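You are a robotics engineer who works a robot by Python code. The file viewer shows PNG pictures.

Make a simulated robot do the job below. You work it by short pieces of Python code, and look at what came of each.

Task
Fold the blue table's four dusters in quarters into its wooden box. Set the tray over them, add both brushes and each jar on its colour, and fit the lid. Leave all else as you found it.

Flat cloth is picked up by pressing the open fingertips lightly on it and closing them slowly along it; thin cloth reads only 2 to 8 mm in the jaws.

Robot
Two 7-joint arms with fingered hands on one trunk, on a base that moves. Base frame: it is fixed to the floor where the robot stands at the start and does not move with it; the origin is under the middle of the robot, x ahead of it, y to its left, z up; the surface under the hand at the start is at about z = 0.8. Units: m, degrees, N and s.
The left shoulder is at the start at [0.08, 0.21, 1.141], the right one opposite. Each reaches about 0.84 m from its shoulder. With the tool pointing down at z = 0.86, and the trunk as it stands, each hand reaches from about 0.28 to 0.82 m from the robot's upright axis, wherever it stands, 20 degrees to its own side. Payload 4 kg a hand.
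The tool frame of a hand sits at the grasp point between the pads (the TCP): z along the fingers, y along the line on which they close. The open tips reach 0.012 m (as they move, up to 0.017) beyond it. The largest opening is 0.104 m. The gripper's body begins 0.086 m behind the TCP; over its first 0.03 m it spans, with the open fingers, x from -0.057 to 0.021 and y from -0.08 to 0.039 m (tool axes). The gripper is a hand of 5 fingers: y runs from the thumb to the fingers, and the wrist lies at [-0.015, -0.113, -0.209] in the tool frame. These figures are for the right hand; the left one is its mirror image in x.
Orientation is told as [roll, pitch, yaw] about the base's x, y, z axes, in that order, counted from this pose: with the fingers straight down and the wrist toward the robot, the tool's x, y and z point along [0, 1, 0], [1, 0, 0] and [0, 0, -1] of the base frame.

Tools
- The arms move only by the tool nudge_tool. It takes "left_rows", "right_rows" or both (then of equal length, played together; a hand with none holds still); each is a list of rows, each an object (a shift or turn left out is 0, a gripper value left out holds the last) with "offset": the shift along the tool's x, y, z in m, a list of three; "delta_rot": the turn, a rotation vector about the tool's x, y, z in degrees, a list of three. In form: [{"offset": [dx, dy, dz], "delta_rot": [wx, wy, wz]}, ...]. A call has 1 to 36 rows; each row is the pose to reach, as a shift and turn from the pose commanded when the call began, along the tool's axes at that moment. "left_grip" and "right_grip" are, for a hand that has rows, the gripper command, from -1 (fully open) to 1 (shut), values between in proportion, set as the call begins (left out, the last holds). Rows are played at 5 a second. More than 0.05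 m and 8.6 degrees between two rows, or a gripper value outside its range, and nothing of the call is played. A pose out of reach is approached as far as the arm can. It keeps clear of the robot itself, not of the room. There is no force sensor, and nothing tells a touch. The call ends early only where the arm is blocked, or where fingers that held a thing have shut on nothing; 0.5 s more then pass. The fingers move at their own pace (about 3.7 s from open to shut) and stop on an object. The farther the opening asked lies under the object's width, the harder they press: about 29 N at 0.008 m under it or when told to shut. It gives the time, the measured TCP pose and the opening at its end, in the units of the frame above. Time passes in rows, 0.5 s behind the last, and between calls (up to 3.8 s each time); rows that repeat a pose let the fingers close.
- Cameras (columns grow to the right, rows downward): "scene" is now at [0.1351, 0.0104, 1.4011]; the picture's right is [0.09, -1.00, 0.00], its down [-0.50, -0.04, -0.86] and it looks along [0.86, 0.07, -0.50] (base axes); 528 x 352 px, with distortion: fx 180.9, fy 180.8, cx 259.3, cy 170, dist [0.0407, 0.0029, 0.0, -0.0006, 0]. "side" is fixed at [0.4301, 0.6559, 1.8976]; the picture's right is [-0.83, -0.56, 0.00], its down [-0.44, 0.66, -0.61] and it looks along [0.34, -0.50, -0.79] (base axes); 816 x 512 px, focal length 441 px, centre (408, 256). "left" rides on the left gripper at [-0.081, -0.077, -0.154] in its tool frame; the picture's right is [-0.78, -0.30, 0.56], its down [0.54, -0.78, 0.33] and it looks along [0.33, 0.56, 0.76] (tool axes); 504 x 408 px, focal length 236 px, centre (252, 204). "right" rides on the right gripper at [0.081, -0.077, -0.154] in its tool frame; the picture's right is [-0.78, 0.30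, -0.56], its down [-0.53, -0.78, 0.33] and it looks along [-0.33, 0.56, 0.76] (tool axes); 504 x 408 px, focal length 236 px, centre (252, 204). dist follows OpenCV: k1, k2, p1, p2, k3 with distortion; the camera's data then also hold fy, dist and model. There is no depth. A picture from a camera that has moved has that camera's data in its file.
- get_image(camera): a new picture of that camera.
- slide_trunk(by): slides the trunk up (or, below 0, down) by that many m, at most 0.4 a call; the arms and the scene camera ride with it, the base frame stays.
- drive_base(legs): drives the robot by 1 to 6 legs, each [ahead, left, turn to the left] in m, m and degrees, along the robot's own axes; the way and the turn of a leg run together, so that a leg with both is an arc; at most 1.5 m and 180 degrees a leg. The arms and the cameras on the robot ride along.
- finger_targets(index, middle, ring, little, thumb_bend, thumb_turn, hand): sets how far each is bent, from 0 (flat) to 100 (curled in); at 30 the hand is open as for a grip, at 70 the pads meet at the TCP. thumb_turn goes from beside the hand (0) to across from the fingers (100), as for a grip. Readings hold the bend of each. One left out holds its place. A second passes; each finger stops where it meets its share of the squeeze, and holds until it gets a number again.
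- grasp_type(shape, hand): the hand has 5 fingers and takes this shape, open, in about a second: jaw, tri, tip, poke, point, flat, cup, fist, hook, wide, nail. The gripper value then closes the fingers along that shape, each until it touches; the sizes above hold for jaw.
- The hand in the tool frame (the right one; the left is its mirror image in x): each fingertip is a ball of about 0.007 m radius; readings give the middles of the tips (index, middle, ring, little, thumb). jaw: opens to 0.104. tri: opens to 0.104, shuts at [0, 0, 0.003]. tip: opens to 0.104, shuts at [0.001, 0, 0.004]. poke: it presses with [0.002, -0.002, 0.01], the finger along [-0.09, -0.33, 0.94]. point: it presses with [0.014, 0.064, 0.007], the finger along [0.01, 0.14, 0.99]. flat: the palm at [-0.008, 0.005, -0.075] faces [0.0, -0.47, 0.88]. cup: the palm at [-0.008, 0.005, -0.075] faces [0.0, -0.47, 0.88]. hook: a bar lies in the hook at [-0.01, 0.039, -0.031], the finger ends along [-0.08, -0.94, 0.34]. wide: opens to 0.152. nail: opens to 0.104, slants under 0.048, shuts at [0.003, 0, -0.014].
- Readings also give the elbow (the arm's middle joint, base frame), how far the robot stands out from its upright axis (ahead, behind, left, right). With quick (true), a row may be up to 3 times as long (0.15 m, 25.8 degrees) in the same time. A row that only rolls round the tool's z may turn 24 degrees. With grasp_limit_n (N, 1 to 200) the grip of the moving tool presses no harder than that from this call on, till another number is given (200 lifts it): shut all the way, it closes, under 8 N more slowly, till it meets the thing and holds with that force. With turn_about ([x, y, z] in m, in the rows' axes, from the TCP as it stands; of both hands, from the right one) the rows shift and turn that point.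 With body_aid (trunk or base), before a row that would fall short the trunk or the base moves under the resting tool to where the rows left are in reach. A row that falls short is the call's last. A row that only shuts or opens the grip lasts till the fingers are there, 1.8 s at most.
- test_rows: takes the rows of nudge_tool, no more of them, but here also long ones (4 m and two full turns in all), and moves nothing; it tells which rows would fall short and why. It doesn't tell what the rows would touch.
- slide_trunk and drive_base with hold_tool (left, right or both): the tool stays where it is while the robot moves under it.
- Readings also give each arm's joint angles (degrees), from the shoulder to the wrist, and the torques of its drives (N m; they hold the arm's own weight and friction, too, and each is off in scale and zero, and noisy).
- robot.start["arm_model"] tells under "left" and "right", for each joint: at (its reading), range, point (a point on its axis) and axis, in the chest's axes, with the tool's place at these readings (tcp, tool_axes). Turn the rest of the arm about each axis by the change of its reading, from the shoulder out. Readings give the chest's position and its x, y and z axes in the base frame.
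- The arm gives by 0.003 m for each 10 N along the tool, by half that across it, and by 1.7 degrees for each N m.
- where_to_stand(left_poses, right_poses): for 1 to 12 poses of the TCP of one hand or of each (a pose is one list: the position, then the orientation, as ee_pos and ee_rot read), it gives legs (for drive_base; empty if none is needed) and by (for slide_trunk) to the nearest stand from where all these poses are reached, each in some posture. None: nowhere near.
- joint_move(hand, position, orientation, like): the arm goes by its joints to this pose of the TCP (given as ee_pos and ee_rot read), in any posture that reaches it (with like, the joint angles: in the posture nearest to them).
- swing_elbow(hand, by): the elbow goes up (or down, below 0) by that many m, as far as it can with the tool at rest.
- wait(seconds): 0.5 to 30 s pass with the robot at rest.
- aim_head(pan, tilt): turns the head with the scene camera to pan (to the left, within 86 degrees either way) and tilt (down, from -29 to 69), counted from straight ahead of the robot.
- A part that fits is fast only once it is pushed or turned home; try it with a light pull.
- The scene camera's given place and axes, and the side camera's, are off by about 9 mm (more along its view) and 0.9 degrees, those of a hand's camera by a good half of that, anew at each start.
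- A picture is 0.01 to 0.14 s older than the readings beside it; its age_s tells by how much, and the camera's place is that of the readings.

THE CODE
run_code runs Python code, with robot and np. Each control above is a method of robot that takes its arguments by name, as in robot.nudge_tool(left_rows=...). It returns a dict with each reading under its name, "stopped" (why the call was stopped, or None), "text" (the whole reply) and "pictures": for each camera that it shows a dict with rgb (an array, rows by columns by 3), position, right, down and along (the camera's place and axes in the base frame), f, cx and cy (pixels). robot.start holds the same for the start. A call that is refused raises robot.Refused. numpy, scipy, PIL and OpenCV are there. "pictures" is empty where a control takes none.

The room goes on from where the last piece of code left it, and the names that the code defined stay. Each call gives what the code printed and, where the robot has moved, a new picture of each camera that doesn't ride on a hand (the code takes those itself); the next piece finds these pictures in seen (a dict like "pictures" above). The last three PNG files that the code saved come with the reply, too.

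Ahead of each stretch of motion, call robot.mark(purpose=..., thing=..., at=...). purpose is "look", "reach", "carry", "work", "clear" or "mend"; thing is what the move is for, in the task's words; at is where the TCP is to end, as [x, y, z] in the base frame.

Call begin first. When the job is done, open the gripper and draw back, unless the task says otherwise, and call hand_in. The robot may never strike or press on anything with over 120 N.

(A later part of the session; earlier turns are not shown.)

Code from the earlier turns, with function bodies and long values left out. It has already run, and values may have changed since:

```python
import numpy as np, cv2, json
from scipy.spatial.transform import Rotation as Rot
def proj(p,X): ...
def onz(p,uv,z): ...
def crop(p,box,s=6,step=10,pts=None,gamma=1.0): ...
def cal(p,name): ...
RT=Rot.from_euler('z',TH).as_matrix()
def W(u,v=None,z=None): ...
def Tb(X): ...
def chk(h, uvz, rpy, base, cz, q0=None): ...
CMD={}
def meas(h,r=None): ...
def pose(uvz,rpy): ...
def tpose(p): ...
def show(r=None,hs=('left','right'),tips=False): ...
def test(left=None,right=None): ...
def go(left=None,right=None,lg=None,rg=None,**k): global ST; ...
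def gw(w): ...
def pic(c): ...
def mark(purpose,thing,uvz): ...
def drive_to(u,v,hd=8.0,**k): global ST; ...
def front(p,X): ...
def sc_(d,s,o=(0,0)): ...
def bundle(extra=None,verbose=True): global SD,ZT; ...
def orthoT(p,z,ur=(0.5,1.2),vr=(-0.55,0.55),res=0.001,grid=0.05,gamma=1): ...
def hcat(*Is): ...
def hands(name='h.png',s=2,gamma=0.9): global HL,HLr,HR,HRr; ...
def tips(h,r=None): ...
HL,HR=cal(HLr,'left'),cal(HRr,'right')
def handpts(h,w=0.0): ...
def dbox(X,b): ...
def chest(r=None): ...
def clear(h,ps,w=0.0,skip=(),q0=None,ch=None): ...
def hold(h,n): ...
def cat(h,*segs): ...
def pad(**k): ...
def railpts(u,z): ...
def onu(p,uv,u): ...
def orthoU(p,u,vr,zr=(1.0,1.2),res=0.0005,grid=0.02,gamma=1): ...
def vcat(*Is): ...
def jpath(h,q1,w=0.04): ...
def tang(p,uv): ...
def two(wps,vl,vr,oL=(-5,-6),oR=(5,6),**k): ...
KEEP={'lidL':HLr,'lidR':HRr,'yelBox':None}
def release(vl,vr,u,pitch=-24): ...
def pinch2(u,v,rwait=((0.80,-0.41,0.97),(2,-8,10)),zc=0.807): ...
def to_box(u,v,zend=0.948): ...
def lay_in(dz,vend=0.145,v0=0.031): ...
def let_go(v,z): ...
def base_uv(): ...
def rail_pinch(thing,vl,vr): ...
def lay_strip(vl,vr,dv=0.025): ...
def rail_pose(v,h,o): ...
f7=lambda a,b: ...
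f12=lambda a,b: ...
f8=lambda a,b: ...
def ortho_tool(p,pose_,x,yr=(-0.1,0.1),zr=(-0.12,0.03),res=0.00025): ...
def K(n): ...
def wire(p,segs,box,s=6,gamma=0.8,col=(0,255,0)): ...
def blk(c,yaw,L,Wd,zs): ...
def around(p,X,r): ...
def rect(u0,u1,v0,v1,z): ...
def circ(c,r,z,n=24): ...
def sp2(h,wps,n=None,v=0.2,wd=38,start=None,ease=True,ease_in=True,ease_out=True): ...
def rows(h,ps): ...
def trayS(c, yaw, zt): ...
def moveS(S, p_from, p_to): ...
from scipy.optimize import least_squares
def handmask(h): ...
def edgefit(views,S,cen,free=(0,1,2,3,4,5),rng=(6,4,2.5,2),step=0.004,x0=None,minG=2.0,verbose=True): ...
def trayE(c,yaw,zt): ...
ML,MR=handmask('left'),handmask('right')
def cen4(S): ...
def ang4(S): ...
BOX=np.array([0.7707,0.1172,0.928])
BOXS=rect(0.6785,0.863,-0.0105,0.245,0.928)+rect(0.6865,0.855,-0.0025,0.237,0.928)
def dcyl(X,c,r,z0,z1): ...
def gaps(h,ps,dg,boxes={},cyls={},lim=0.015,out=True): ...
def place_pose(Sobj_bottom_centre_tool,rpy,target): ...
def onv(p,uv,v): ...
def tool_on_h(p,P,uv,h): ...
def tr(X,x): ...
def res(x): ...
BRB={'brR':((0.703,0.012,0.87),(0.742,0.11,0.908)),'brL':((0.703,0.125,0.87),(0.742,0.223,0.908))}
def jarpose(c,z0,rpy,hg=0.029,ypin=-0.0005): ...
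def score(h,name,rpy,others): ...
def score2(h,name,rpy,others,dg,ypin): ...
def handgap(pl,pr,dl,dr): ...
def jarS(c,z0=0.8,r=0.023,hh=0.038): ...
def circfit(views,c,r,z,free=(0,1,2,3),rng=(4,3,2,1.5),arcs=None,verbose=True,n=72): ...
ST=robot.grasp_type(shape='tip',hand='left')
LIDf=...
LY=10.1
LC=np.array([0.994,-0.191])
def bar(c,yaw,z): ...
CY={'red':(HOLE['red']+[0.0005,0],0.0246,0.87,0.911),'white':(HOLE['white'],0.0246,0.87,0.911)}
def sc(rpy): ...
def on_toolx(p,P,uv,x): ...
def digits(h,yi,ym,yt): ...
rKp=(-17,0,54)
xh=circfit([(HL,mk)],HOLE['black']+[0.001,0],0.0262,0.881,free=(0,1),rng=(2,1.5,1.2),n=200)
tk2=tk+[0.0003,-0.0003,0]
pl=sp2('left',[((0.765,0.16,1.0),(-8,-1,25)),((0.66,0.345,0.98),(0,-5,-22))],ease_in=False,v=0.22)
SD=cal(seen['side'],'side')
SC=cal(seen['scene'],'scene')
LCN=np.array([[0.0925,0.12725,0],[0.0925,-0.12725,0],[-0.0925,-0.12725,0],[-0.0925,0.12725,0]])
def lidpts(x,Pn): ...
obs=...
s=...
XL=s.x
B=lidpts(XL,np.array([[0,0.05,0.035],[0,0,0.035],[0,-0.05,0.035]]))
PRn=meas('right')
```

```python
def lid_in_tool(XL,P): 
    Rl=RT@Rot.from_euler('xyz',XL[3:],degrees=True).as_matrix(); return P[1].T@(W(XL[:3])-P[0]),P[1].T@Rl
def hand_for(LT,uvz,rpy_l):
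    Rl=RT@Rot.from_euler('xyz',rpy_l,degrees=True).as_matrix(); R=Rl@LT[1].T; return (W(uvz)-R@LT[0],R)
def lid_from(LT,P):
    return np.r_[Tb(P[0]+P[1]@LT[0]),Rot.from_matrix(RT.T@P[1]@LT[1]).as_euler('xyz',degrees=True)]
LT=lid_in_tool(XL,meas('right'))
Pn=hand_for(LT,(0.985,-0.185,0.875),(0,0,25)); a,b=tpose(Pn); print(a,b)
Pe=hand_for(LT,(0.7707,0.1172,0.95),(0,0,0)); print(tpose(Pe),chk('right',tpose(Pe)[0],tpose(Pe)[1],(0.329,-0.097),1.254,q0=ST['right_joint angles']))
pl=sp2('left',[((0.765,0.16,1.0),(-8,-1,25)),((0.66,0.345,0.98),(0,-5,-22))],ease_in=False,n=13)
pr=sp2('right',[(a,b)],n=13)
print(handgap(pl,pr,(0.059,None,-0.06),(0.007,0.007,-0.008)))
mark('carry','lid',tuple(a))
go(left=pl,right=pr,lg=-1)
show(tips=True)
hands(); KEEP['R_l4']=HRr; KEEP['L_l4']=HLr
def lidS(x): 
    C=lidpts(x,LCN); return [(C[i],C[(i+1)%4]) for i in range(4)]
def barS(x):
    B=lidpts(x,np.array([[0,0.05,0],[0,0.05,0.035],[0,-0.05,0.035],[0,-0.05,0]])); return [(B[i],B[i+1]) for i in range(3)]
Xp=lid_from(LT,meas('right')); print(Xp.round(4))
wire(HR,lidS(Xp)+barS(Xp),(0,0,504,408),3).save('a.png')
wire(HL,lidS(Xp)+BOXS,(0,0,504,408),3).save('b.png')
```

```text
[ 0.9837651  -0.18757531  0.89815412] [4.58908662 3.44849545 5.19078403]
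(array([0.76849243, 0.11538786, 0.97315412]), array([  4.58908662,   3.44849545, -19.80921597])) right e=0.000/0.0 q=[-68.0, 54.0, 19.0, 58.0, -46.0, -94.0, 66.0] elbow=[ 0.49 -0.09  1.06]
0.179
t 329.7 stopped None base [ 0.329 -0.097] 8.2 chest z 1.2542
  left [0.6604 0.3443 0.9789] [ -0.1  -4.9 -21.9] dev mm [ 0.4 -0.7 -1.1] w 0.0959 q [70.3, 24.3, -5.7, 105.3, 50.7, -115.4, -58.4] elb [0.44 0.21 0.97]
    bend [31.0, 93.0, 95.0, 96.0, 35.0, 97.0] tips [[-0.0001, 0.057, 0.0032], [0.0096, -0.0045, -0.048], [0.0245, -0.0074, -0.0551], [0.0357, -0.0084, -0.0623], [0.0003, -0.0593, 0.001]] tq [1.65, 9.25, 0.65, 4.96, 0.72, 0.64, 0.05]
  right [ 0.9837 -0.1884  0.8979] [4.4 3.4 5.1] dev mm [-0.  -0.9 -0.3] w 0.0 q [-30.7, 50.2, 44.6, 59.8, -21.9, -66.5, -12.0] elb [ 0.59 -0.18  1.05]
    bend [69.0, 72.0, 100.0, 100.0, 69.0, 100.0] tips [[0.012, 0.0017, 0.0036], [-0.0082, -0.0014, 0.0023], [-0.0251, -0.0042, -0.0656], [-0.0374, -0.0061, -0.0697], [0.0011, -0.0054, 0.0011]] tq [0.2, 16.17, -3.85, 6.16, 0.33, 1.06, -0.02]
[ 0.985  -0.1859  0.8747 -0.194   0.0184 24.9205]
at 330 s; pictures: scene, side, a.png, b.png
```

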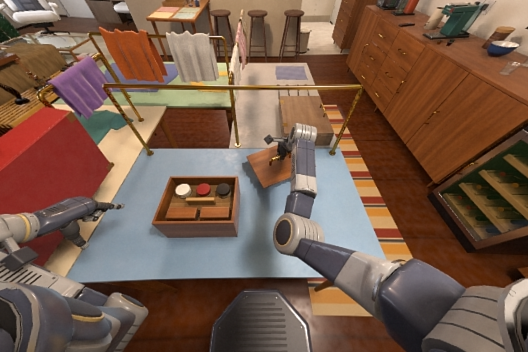

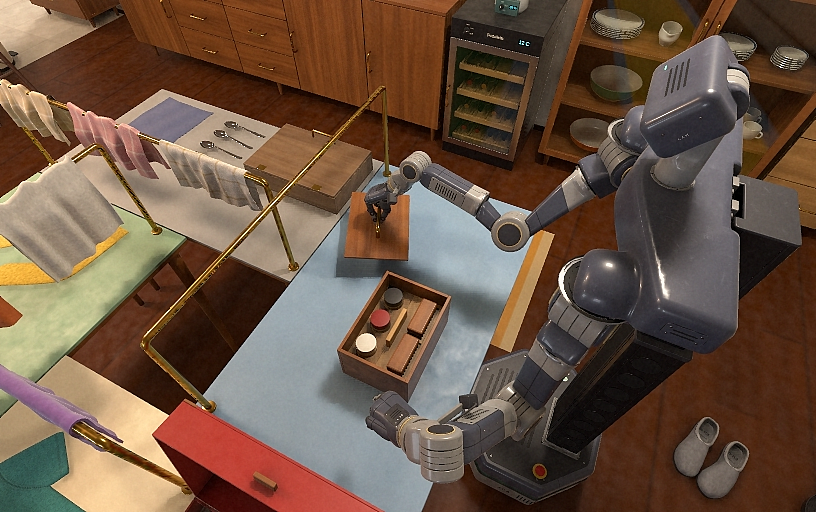

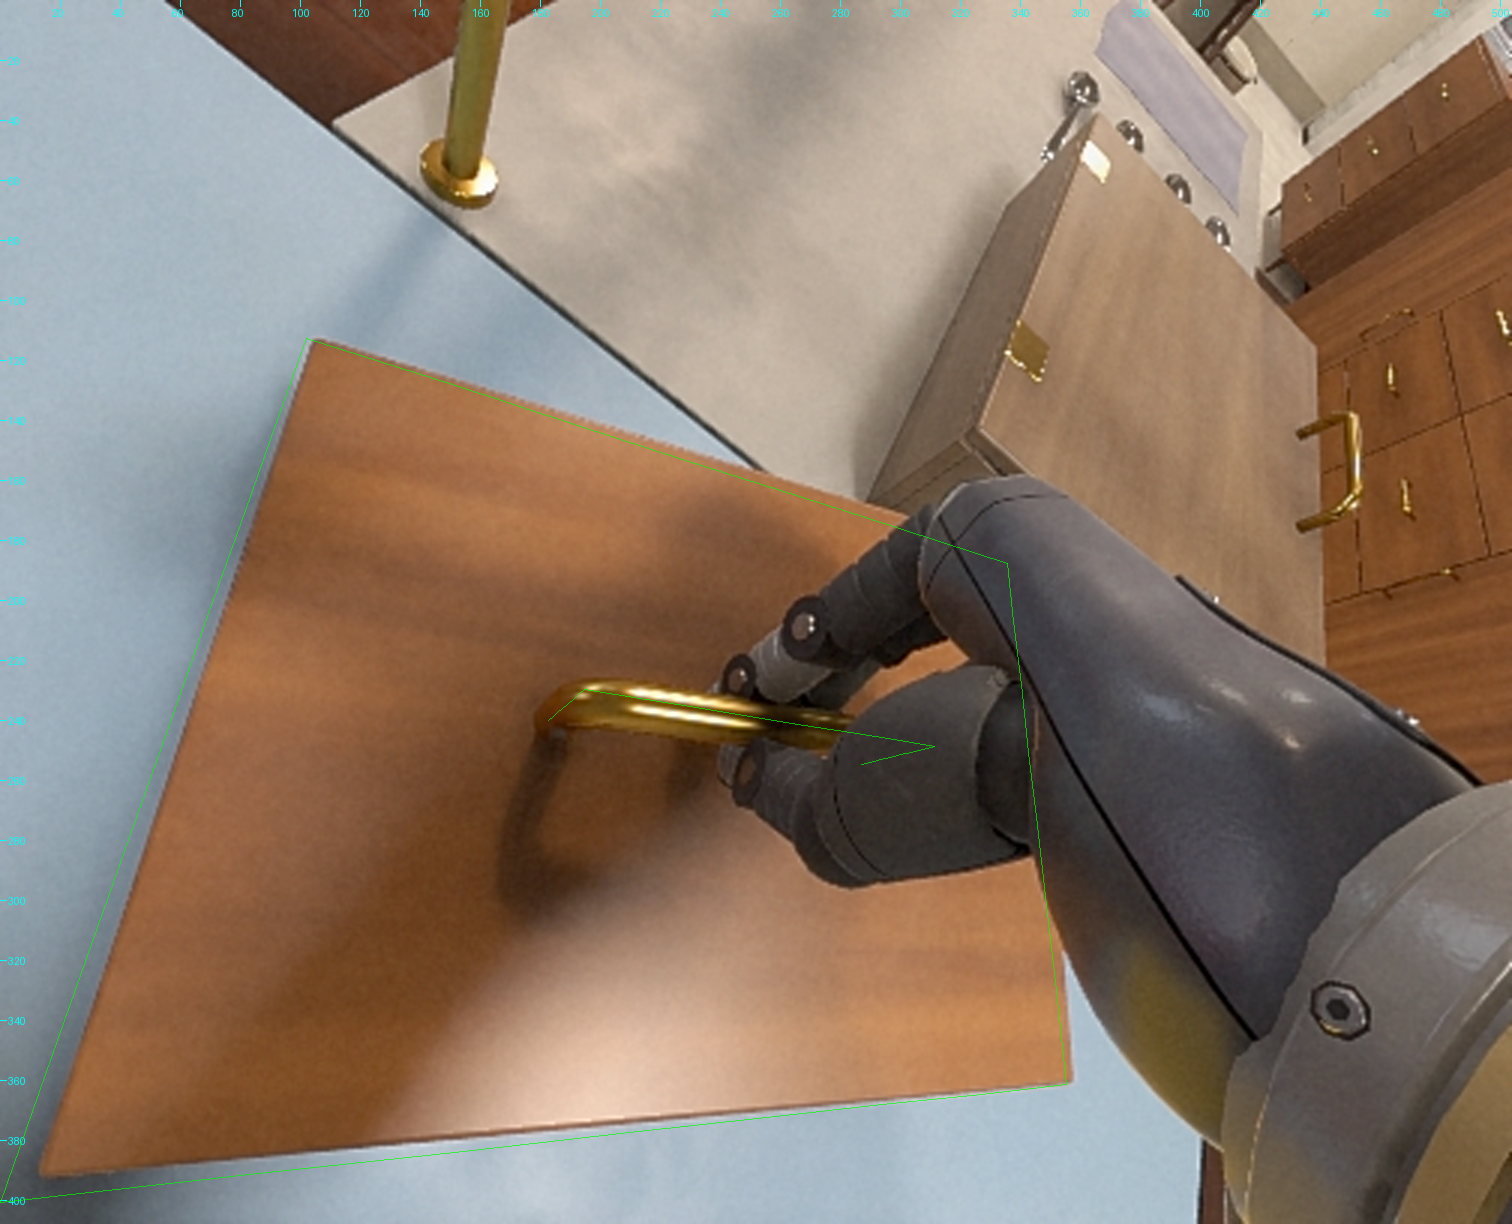

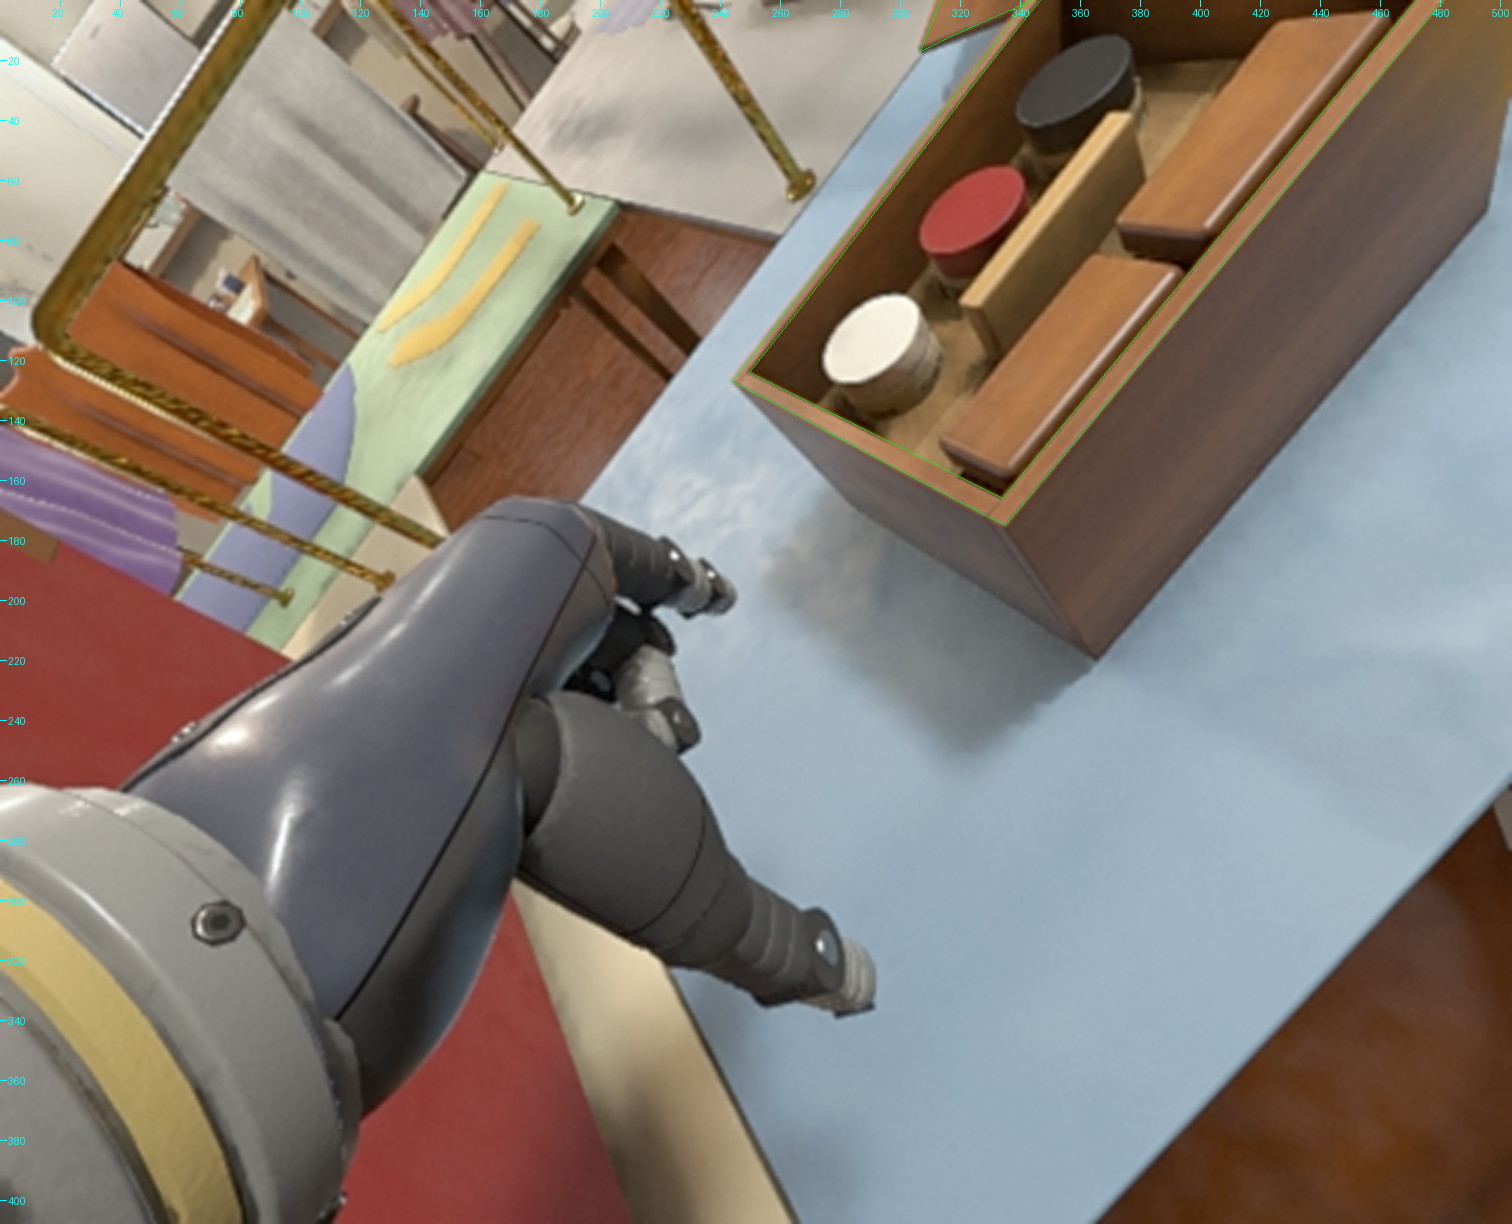

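```python
def fitlid(p,X0,mask=None,extra=[],rng=(3,2,1.5)):
    S=lidS(X0); x,Sf=edgefit([(p,mask if mask is not None else MR,None)]+extra,S,X0[:3],rng=rng)
    R=Rot.from_rotvec(np.radians(x[3:]))*Rot.from_euler('xyz',X0[3:],degrees=True)
    return np.r_[X0[:3]+x[:3]/1000,R.as_euler('xyz',degrees=True)]
obs=[(HR,0,(104.3,112.7)),(HR,2,(357.7,360)),(HR,3,(12.7,391.7))]
s=least_squares(lambda x:np.r_[np.concatenate([(proj(p,W(lidpts(x,LCN[i][None])))[0]-uv) for p,i,uv in obs]),(x[:3]-Xp[:3])*100],Xp)
X1=fitlid(HR,s.x); print(s.x.round(4),X1.round(4))
LT=lid_in_tool(X1,meas('right'))
Pe=hand_for(LT,(BOX[0],BOX[1],0.957),(0,0,0)); ae,be=tpose(Pe); print(ae,be)
a0,b0=tpose(CMD['right'])
pr=sp2('right',[((0.965,-0.165,0.965),(be[0],be[1],2)),((0.88,-0.03,1.003),(be[0],be[1],-9)),((ae[0]+0.012,ae[1]-0.018,0.998),(be[0],be[1],be[2]+1.5)),(ae,be)],n=24)
r=test(right=pr); print(handgap(hold('left',24),pr,(0.059,None,-0.06),(0.007,0.007,-0.008)))
for q in pr[::2]+[pr[-1]]:
    C=lidpts(lid_from(LT,q),LCN); print(C[:,2].min().round(3),C[:,1].max().round(3),C[:,0].max().round(3),end=' ; ')
if 'every row is in reach' in r['text']:
    mark('carry','lid',tuple(ae))
    go(right=pr)
show(hs=('right',),tips=True)
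hands(); KEEP['R_l5']=HRr; KEEP['L_l5']=HLr
Xp=lid_from(LT,meas('right')); print(Xp.round(4))
wire(HR,lidS(Xp)+barS(Xp)+BOXS[:4],(0,0,504,408),3).save('a.png')
wire(HL,lidS(Xp)+BOXS[:4],(220,0,504,230),6).save('b.png')
```

```text
fit [-0.67 -0.34  0.39  0.28 -0.27 -0.15] n 142 med 0.11 sd [0.2  0.09 0.27 0.19 0.23 0.03]
[ 0.9866 -0.1868  0.8753 -2.572  -2.8173 25.1314] [ 0.9859 -0.1872  0.8756 -2.4337 -3.181  24.974 ]
[0.76943215 0.11601144 0.9793338 ] [  5.61796522   7.21648055 -19.69369318]
every row is in reach
right fingertips at the last pose, as now bent (base frame): [[0.751, 0.23, 0.974], [0.741, 0.212, 0.976], [0.744, 0.19, 1.042], [0.74, 0.178, 1.045], [0.742, 0.223, 0.978]]
0.139
0.878 -0.03 1.121 ; 0.916 -0.023 1.111 ; 0.945 -0.009 1.097 ; 0.959 0.014 1.077 ; 0.97 0.045 1.052 ; 0.978 0.079 1.025 ; 0.981 0.111 0.998 ; 0.981 0.14 0.97 ; 0.98 0.169 0.94 ; 0.979 0.197 0.911 ; 0.976 0.223 0.884 ; 0.964 0.24 0.867 ; 0.957 0.244 0.863 ; t 337.2 stopped None base [ 0.329 -0.097] 8.2 chest z 1.2529
  right [0.7698 0.1156 0.9786] [  5.4   7.4 -19.5] dev mm [ 0.3 -0.4 -0.7] w 0.0 q [-73.8, 57.6, 33.7, 60.7, -53.8, -91.3, 59.9] elb [ 0.47 -0.07  1.08]
    bend [68.0, 72.0, 100.0, 100.0, 69.0, 100.0] tips [[0.0092, 0.0036, 0.0045], [-0.009, -0.0014, 0.0027], [-0.0251, -0.0042, -0.0656], [-0.0374, -0.0061, -0.0697], [0.0002, -0.0046, 0.0004]] tq [0.34, 16.87, -4.28, 5.49, -0.81, 0.72, -0.07]
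[ 0.7709  0.1167  0.9563 -0.1416  0.2457  0.2211]
at 337 s; pictures: scene, side, a.png, b.png
```

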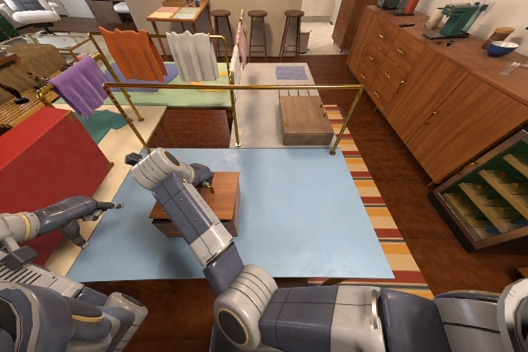

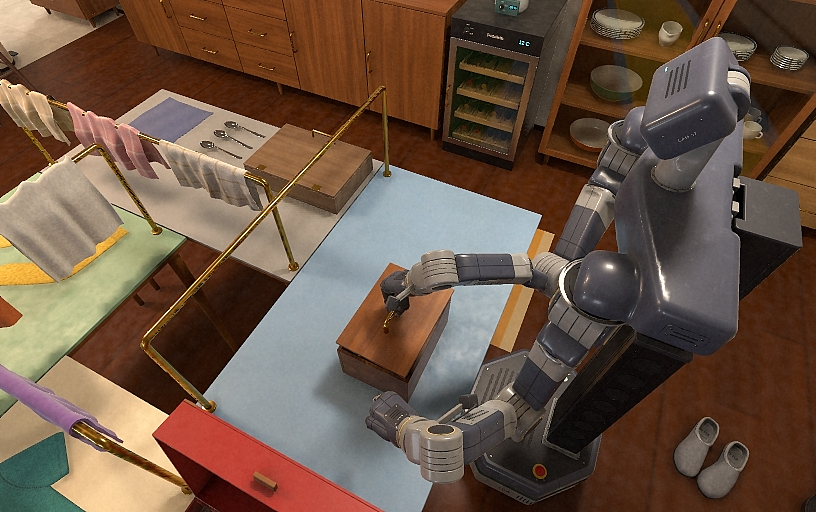

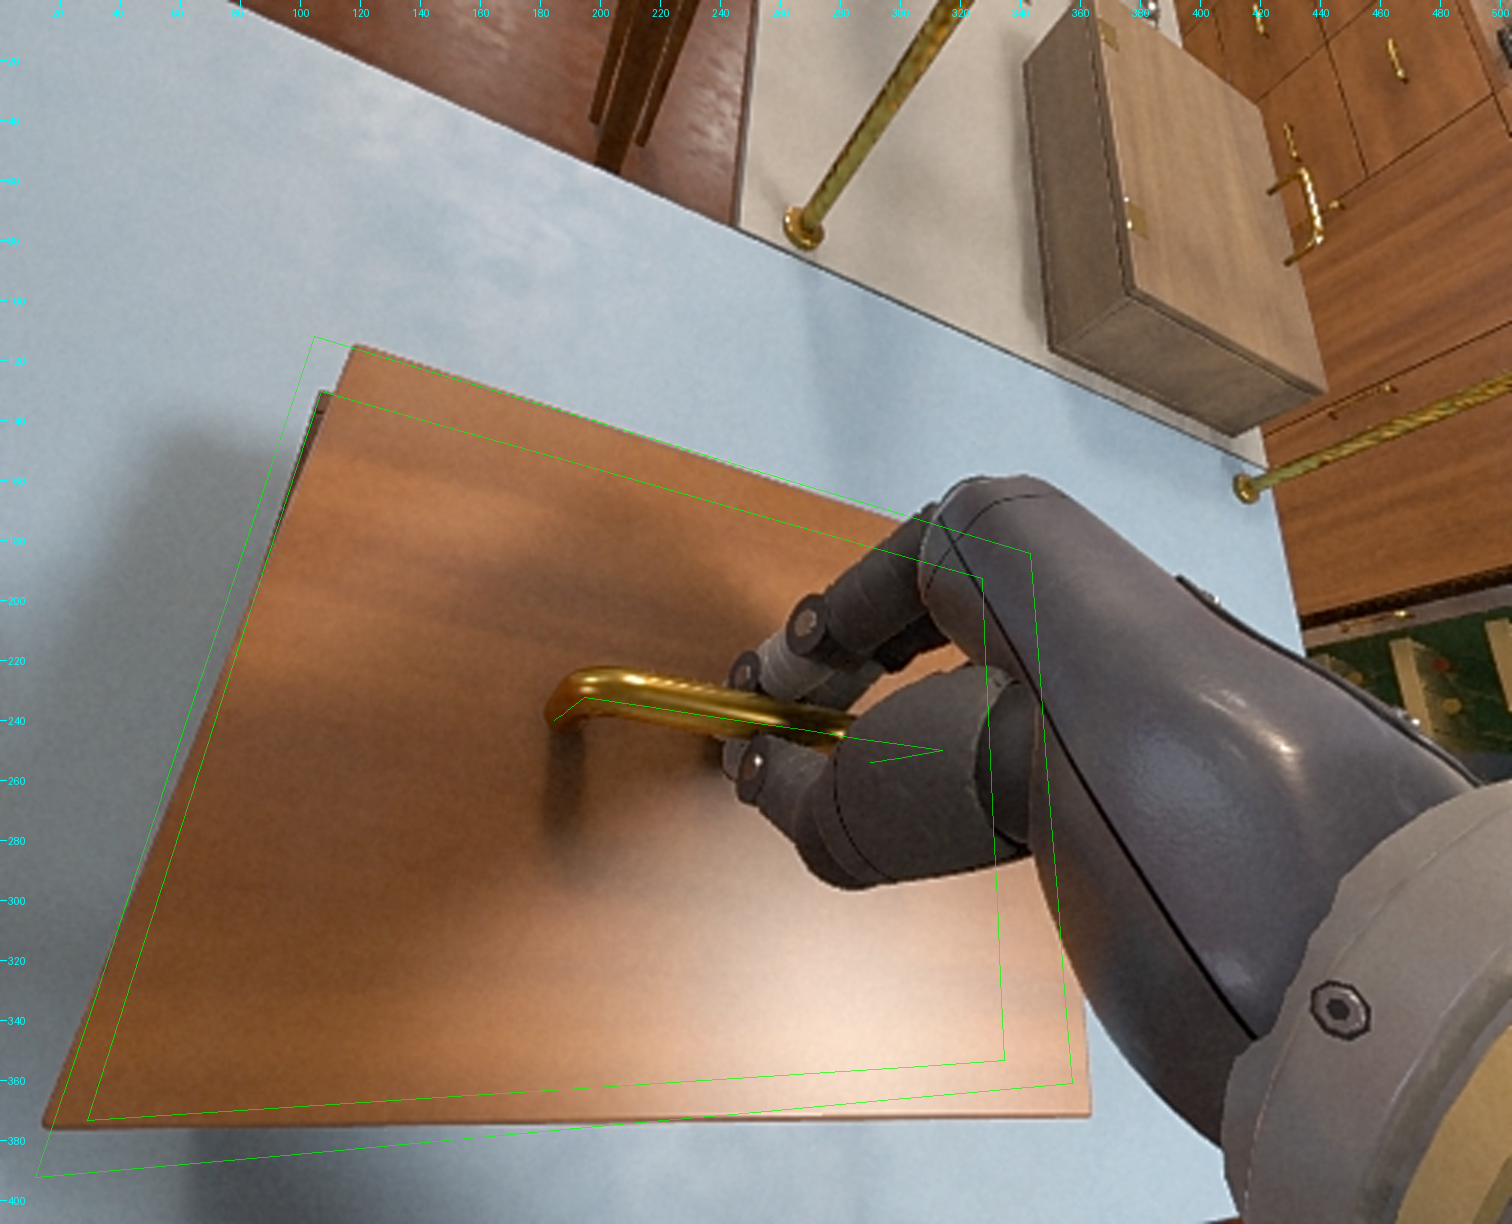

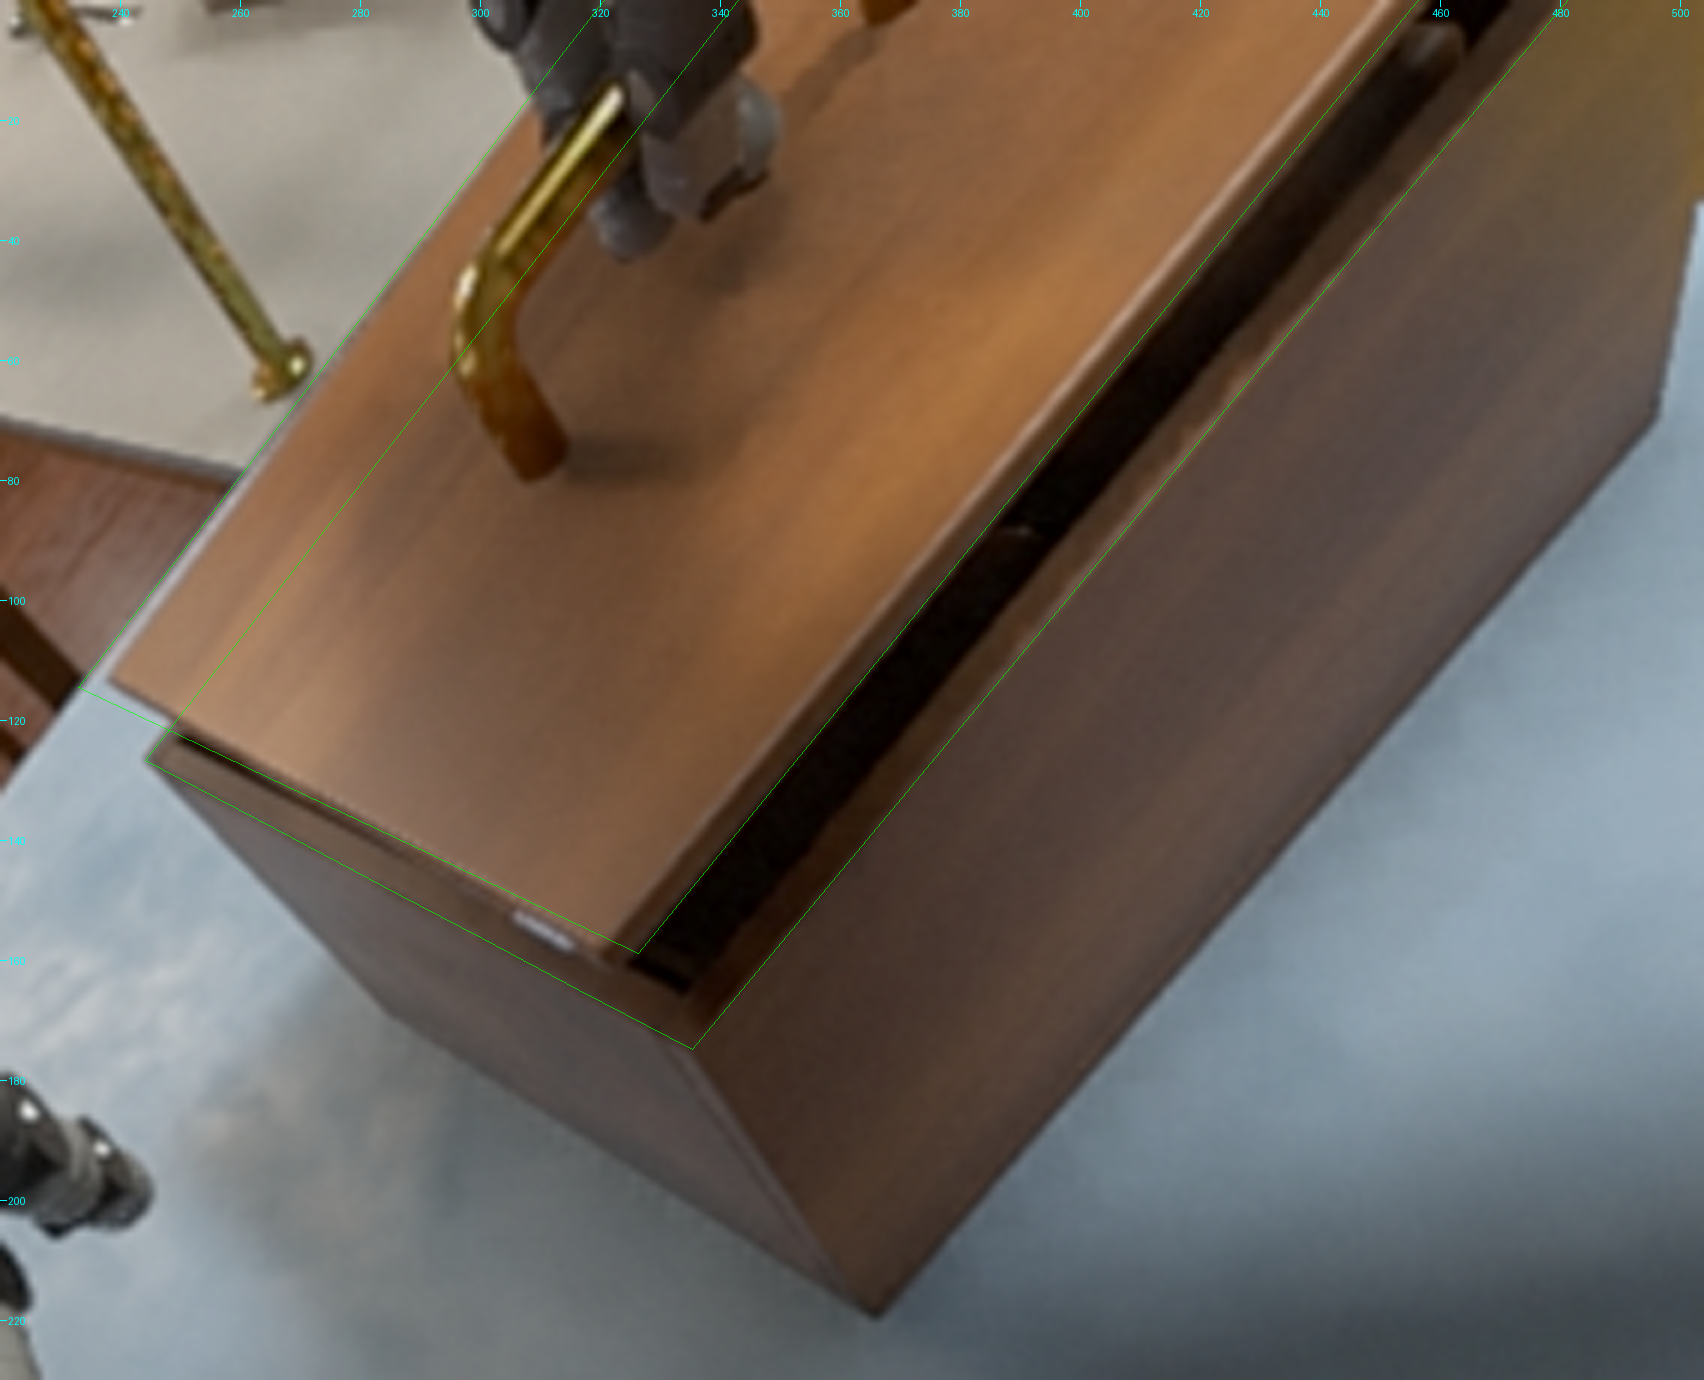

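```python
obs=[(HR,0,(118,114.5)),(HR,2,(363.3,371.5)),(HR,3,(14,375.3)),(HL,0,(237,113.3)),(HL,3,(321,157))]
s=least_squares(lambda x:np.concatenate([(proj(p,W(lidpts(x,LCN[i][None])))[0]-uv) for p,i,uv in obs]),Xp); print(s.x.round(4),s.fun.round(1))
X2r=fitlid(HR,s.x); X2=fitlid(HR,s.x,extra=[(HL,ML,[0,3])]); print(X2r.round(4),X2.round(4)); print(lidpts(X2,LCN).round(4))
B=lidpts(X2,np.array([[0,0.05,0.035],[0,0,0.035],[0,-0.05,0.035]])); PRn=meas('right'); print('bar in tool',((W(B)-PRn[0])@PRn[1]).round(4))
low=lidpts(X2,LCN-[0,0,0.005]); lowS=[(low[i],low[(i+1)%4]) for i in range(4)]
wire(HL,lidS(X2)+lowS+barS(X2)+BOXS,(220,0,504,230),6,0.55).save('b.png')
print('box corner by right cam',Tb(onz(HR,(106.5,130.3),0.928)).round(4))
```

```text
[ 0.7717  0.1139  0.9564 -2.226   2.3521 -2.7324] [ 0.5 -0.2  0.2 -0.6  0.2  0.6  0.6 -0.4 -1.   1.1]
fit [-0.81  0.57  0.76 -0.22 -0.47 -0.12] n 128 med 0.1 sd [0.2  0.1  0.28 0.13 0.26 0.04]
fit [-0.62  0.49  1.25 -0.34 -0.3  -0.07] n 210 med 0.22 sd [0.2  0.07 0.31 0.14 0.24 0.05]
[ 0.7709  0.1144  0.9572 -2.4257  1.8708 -2.8619] [ 0.7711  0.1144  0.9576 -2.5479  2.0312 -2.8176]
[[ 0.8695  0.2368  0.9487]
 [ 0.8574 -0.0172  0.96  ]
 [ 0.6727 -0.0081  0.9666]
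 [ 0.6848  0.2459  0.9553]]
bar in tool [[ 0.0497 -0.0134 -0.0055]
 [ 0.0025  0.0006 -0.014 ]
 [-0.0448  0.0146 -0.0226]]
box corner by right cam [0.8631 0.2454 0.928 ]
at 337 s; pictures: b.png
```

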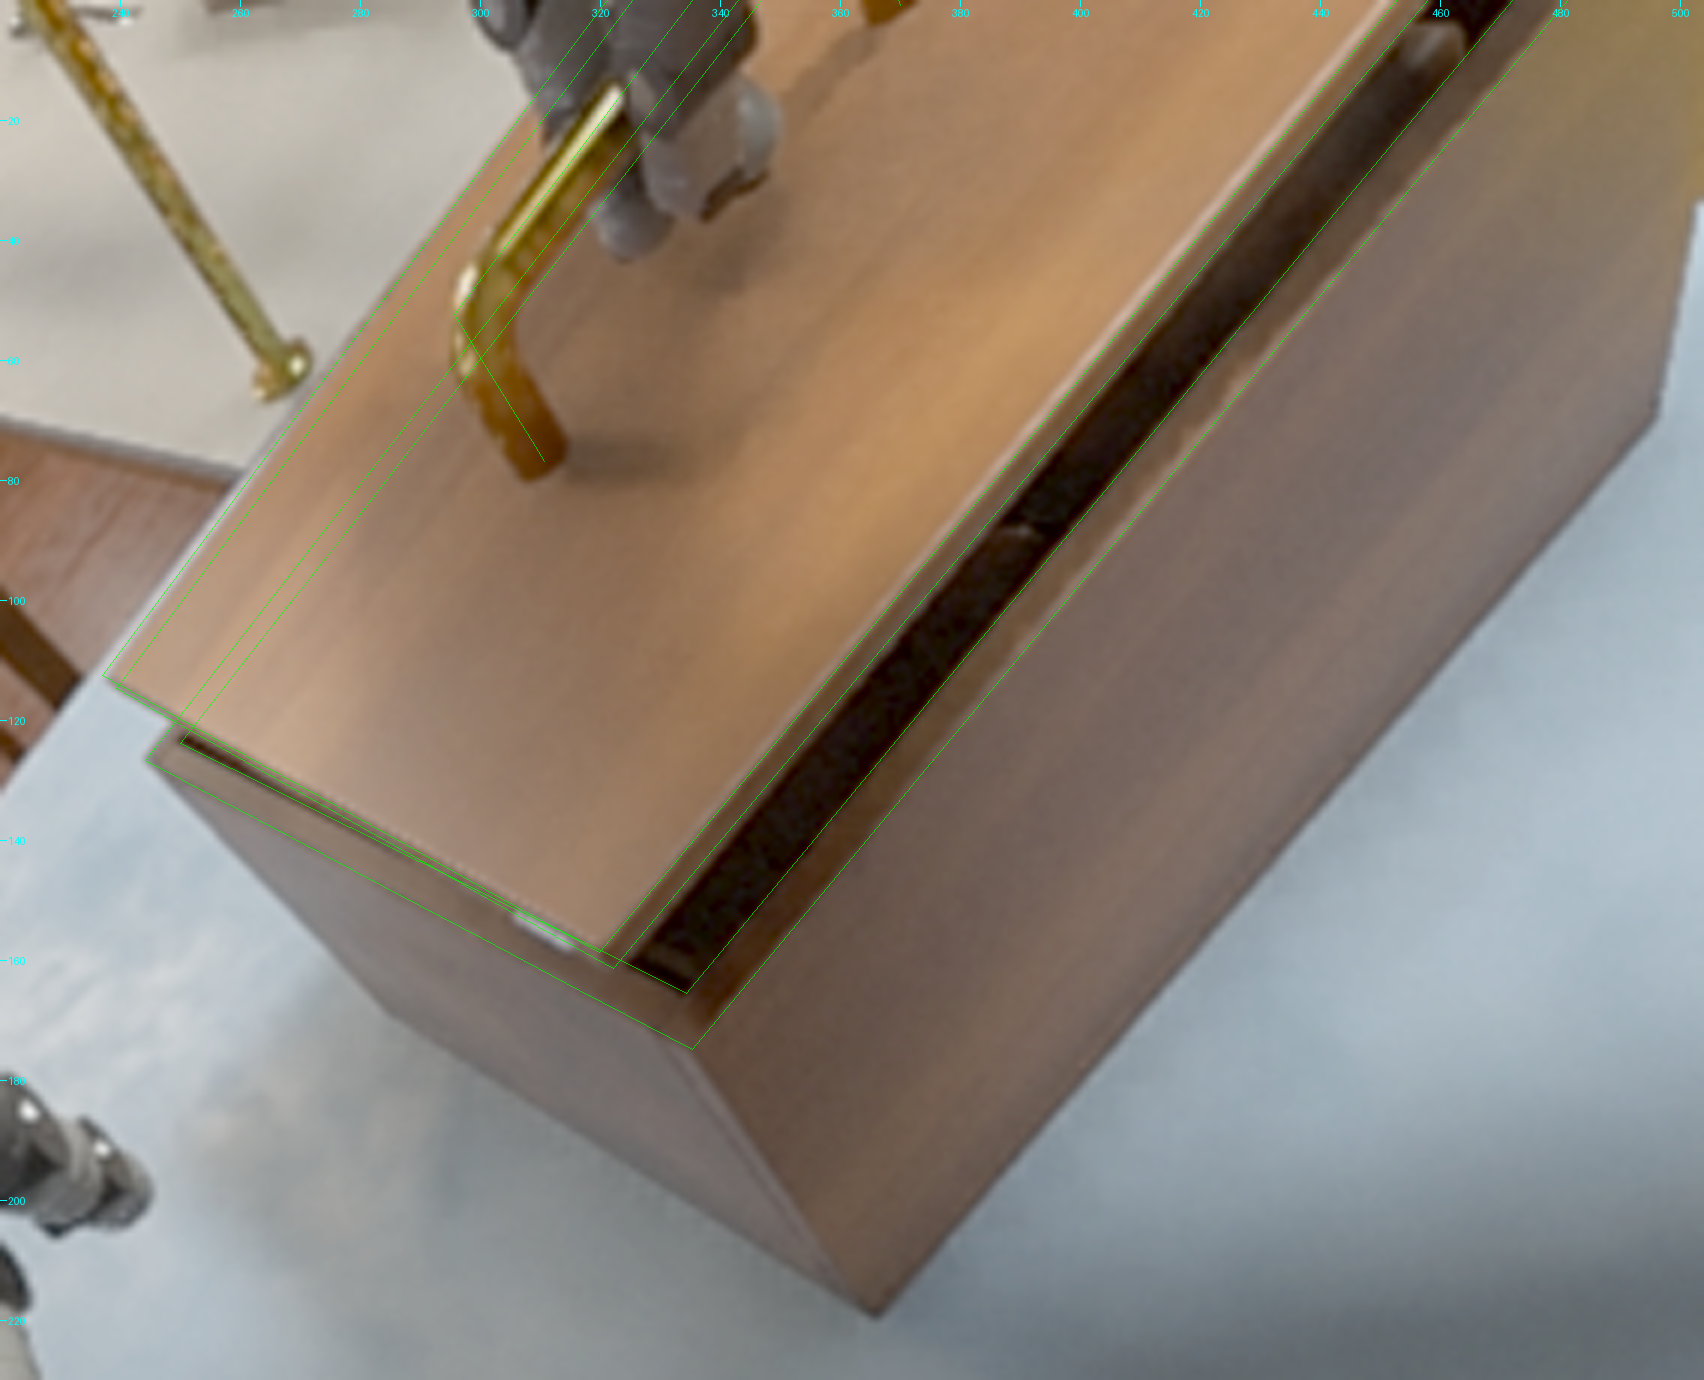

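```python
Xm=(X2+X2r)/2; LT=lid_in_tool(Xm,meas('right'))
dev=meas('right')[0]-CMD['right'][0]; dR=meas('right')[1]@CMD['right'][1].T
Pe=hand_for(LT,(BOX[0],BOX[1]-0.0005,0.946),(-1.0,0,0)); Pe=(Pe[0]-dev,dR.T@Pe[1]); ae,be=tpose(Pe); print(ae,be)
mark('carry','lid',tuple(ae))
go(right=sp2('right',[(ae,be)],n=6))
show(hs=('right',),tips=True)
hands(); KEEP['R_l6']=HRr; KEEP['L_l6']=HLr
Xp=lid_from(LT,meas('right')); print(Xp.round(4))
X3r=fitlid(HR,Xp,rng=(8,5,3,2,1.5)); X3=fitlid(HR,X3r,extra=[(HL,ML,[0,3])]); print(X3r.round(4),X3.round(4)); print(lidpts(X3,LCN).round(4))
wire(HR,lidS(X3)+barS(X3)+BOXS[:4],(0,80,400,408),3).save('a.png')
wire(HL,lidS(X3)+BOXS[:4],(220,0,504,230),5,0.55).save('b.png')
```

```text
[0.76834933 0.11768903 0.96789893] [  7.60165165   5.75879544 -16.65387164]
t 338.9 stopped None base [ 0.329 -0.097] 8.2 chest z 1.2529
  right [0.7688 0.1169 0.9679] [  7.2   5.8 -16.7] dev mm [ 0.4 -0.7  0. ] w 0.0 q [-74.9, 54.3, 33.5, 63.7, -52.0, -88.1, 58.7] elb [ 0.46 -0.08  1.06]
    bend [68.0, 72.0, 100.0, 100.0, 69.0, 100.0] tips [[0.0092, 0.0036, 0.0045], [-0.0084, -0.0016, 0.0033], [-0.0251, -0.0042, -0.0656], [-0.0374, -0.0061, -0.0697], [0.0002, -0.0046, 0.0004]] tq [0.16, 16.24, -4.2, 5.24, -0.85, 0.89, 0.01]
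[ 0.7708  0.1163  0.9467 -1.229  -0.0924 -0.2263]
fit [-0.01 -0.2  -0.23 -1.32 -0.06  0.42] n 130 med 0.12 sd [0.18 0.09 0.28 0.14 0.25 0.04]
fit [-0.49 -0.21 -0.36  0.47 -0.8  -0.12] n 230 med 0.14 sd [0.13 0.07 0.22 0.11 0.16 0.04]
[ 0.7708  0.1161  0.9465 -2.5446 -0.1529  0.1938] [ 0.7703  0.1159  0.9462 -2.0754 -0.9532  0.0644]
[[ 0.8627  0.2431  0.9431]
 [ 0.8628 -0.0112  0.9523]
 [ 0.6779 -0.0114  0.9492]
 [ 0.6777  0.2429  0.94  ]]
at 339 s; pictures: scene, side, a.png, b.png
```

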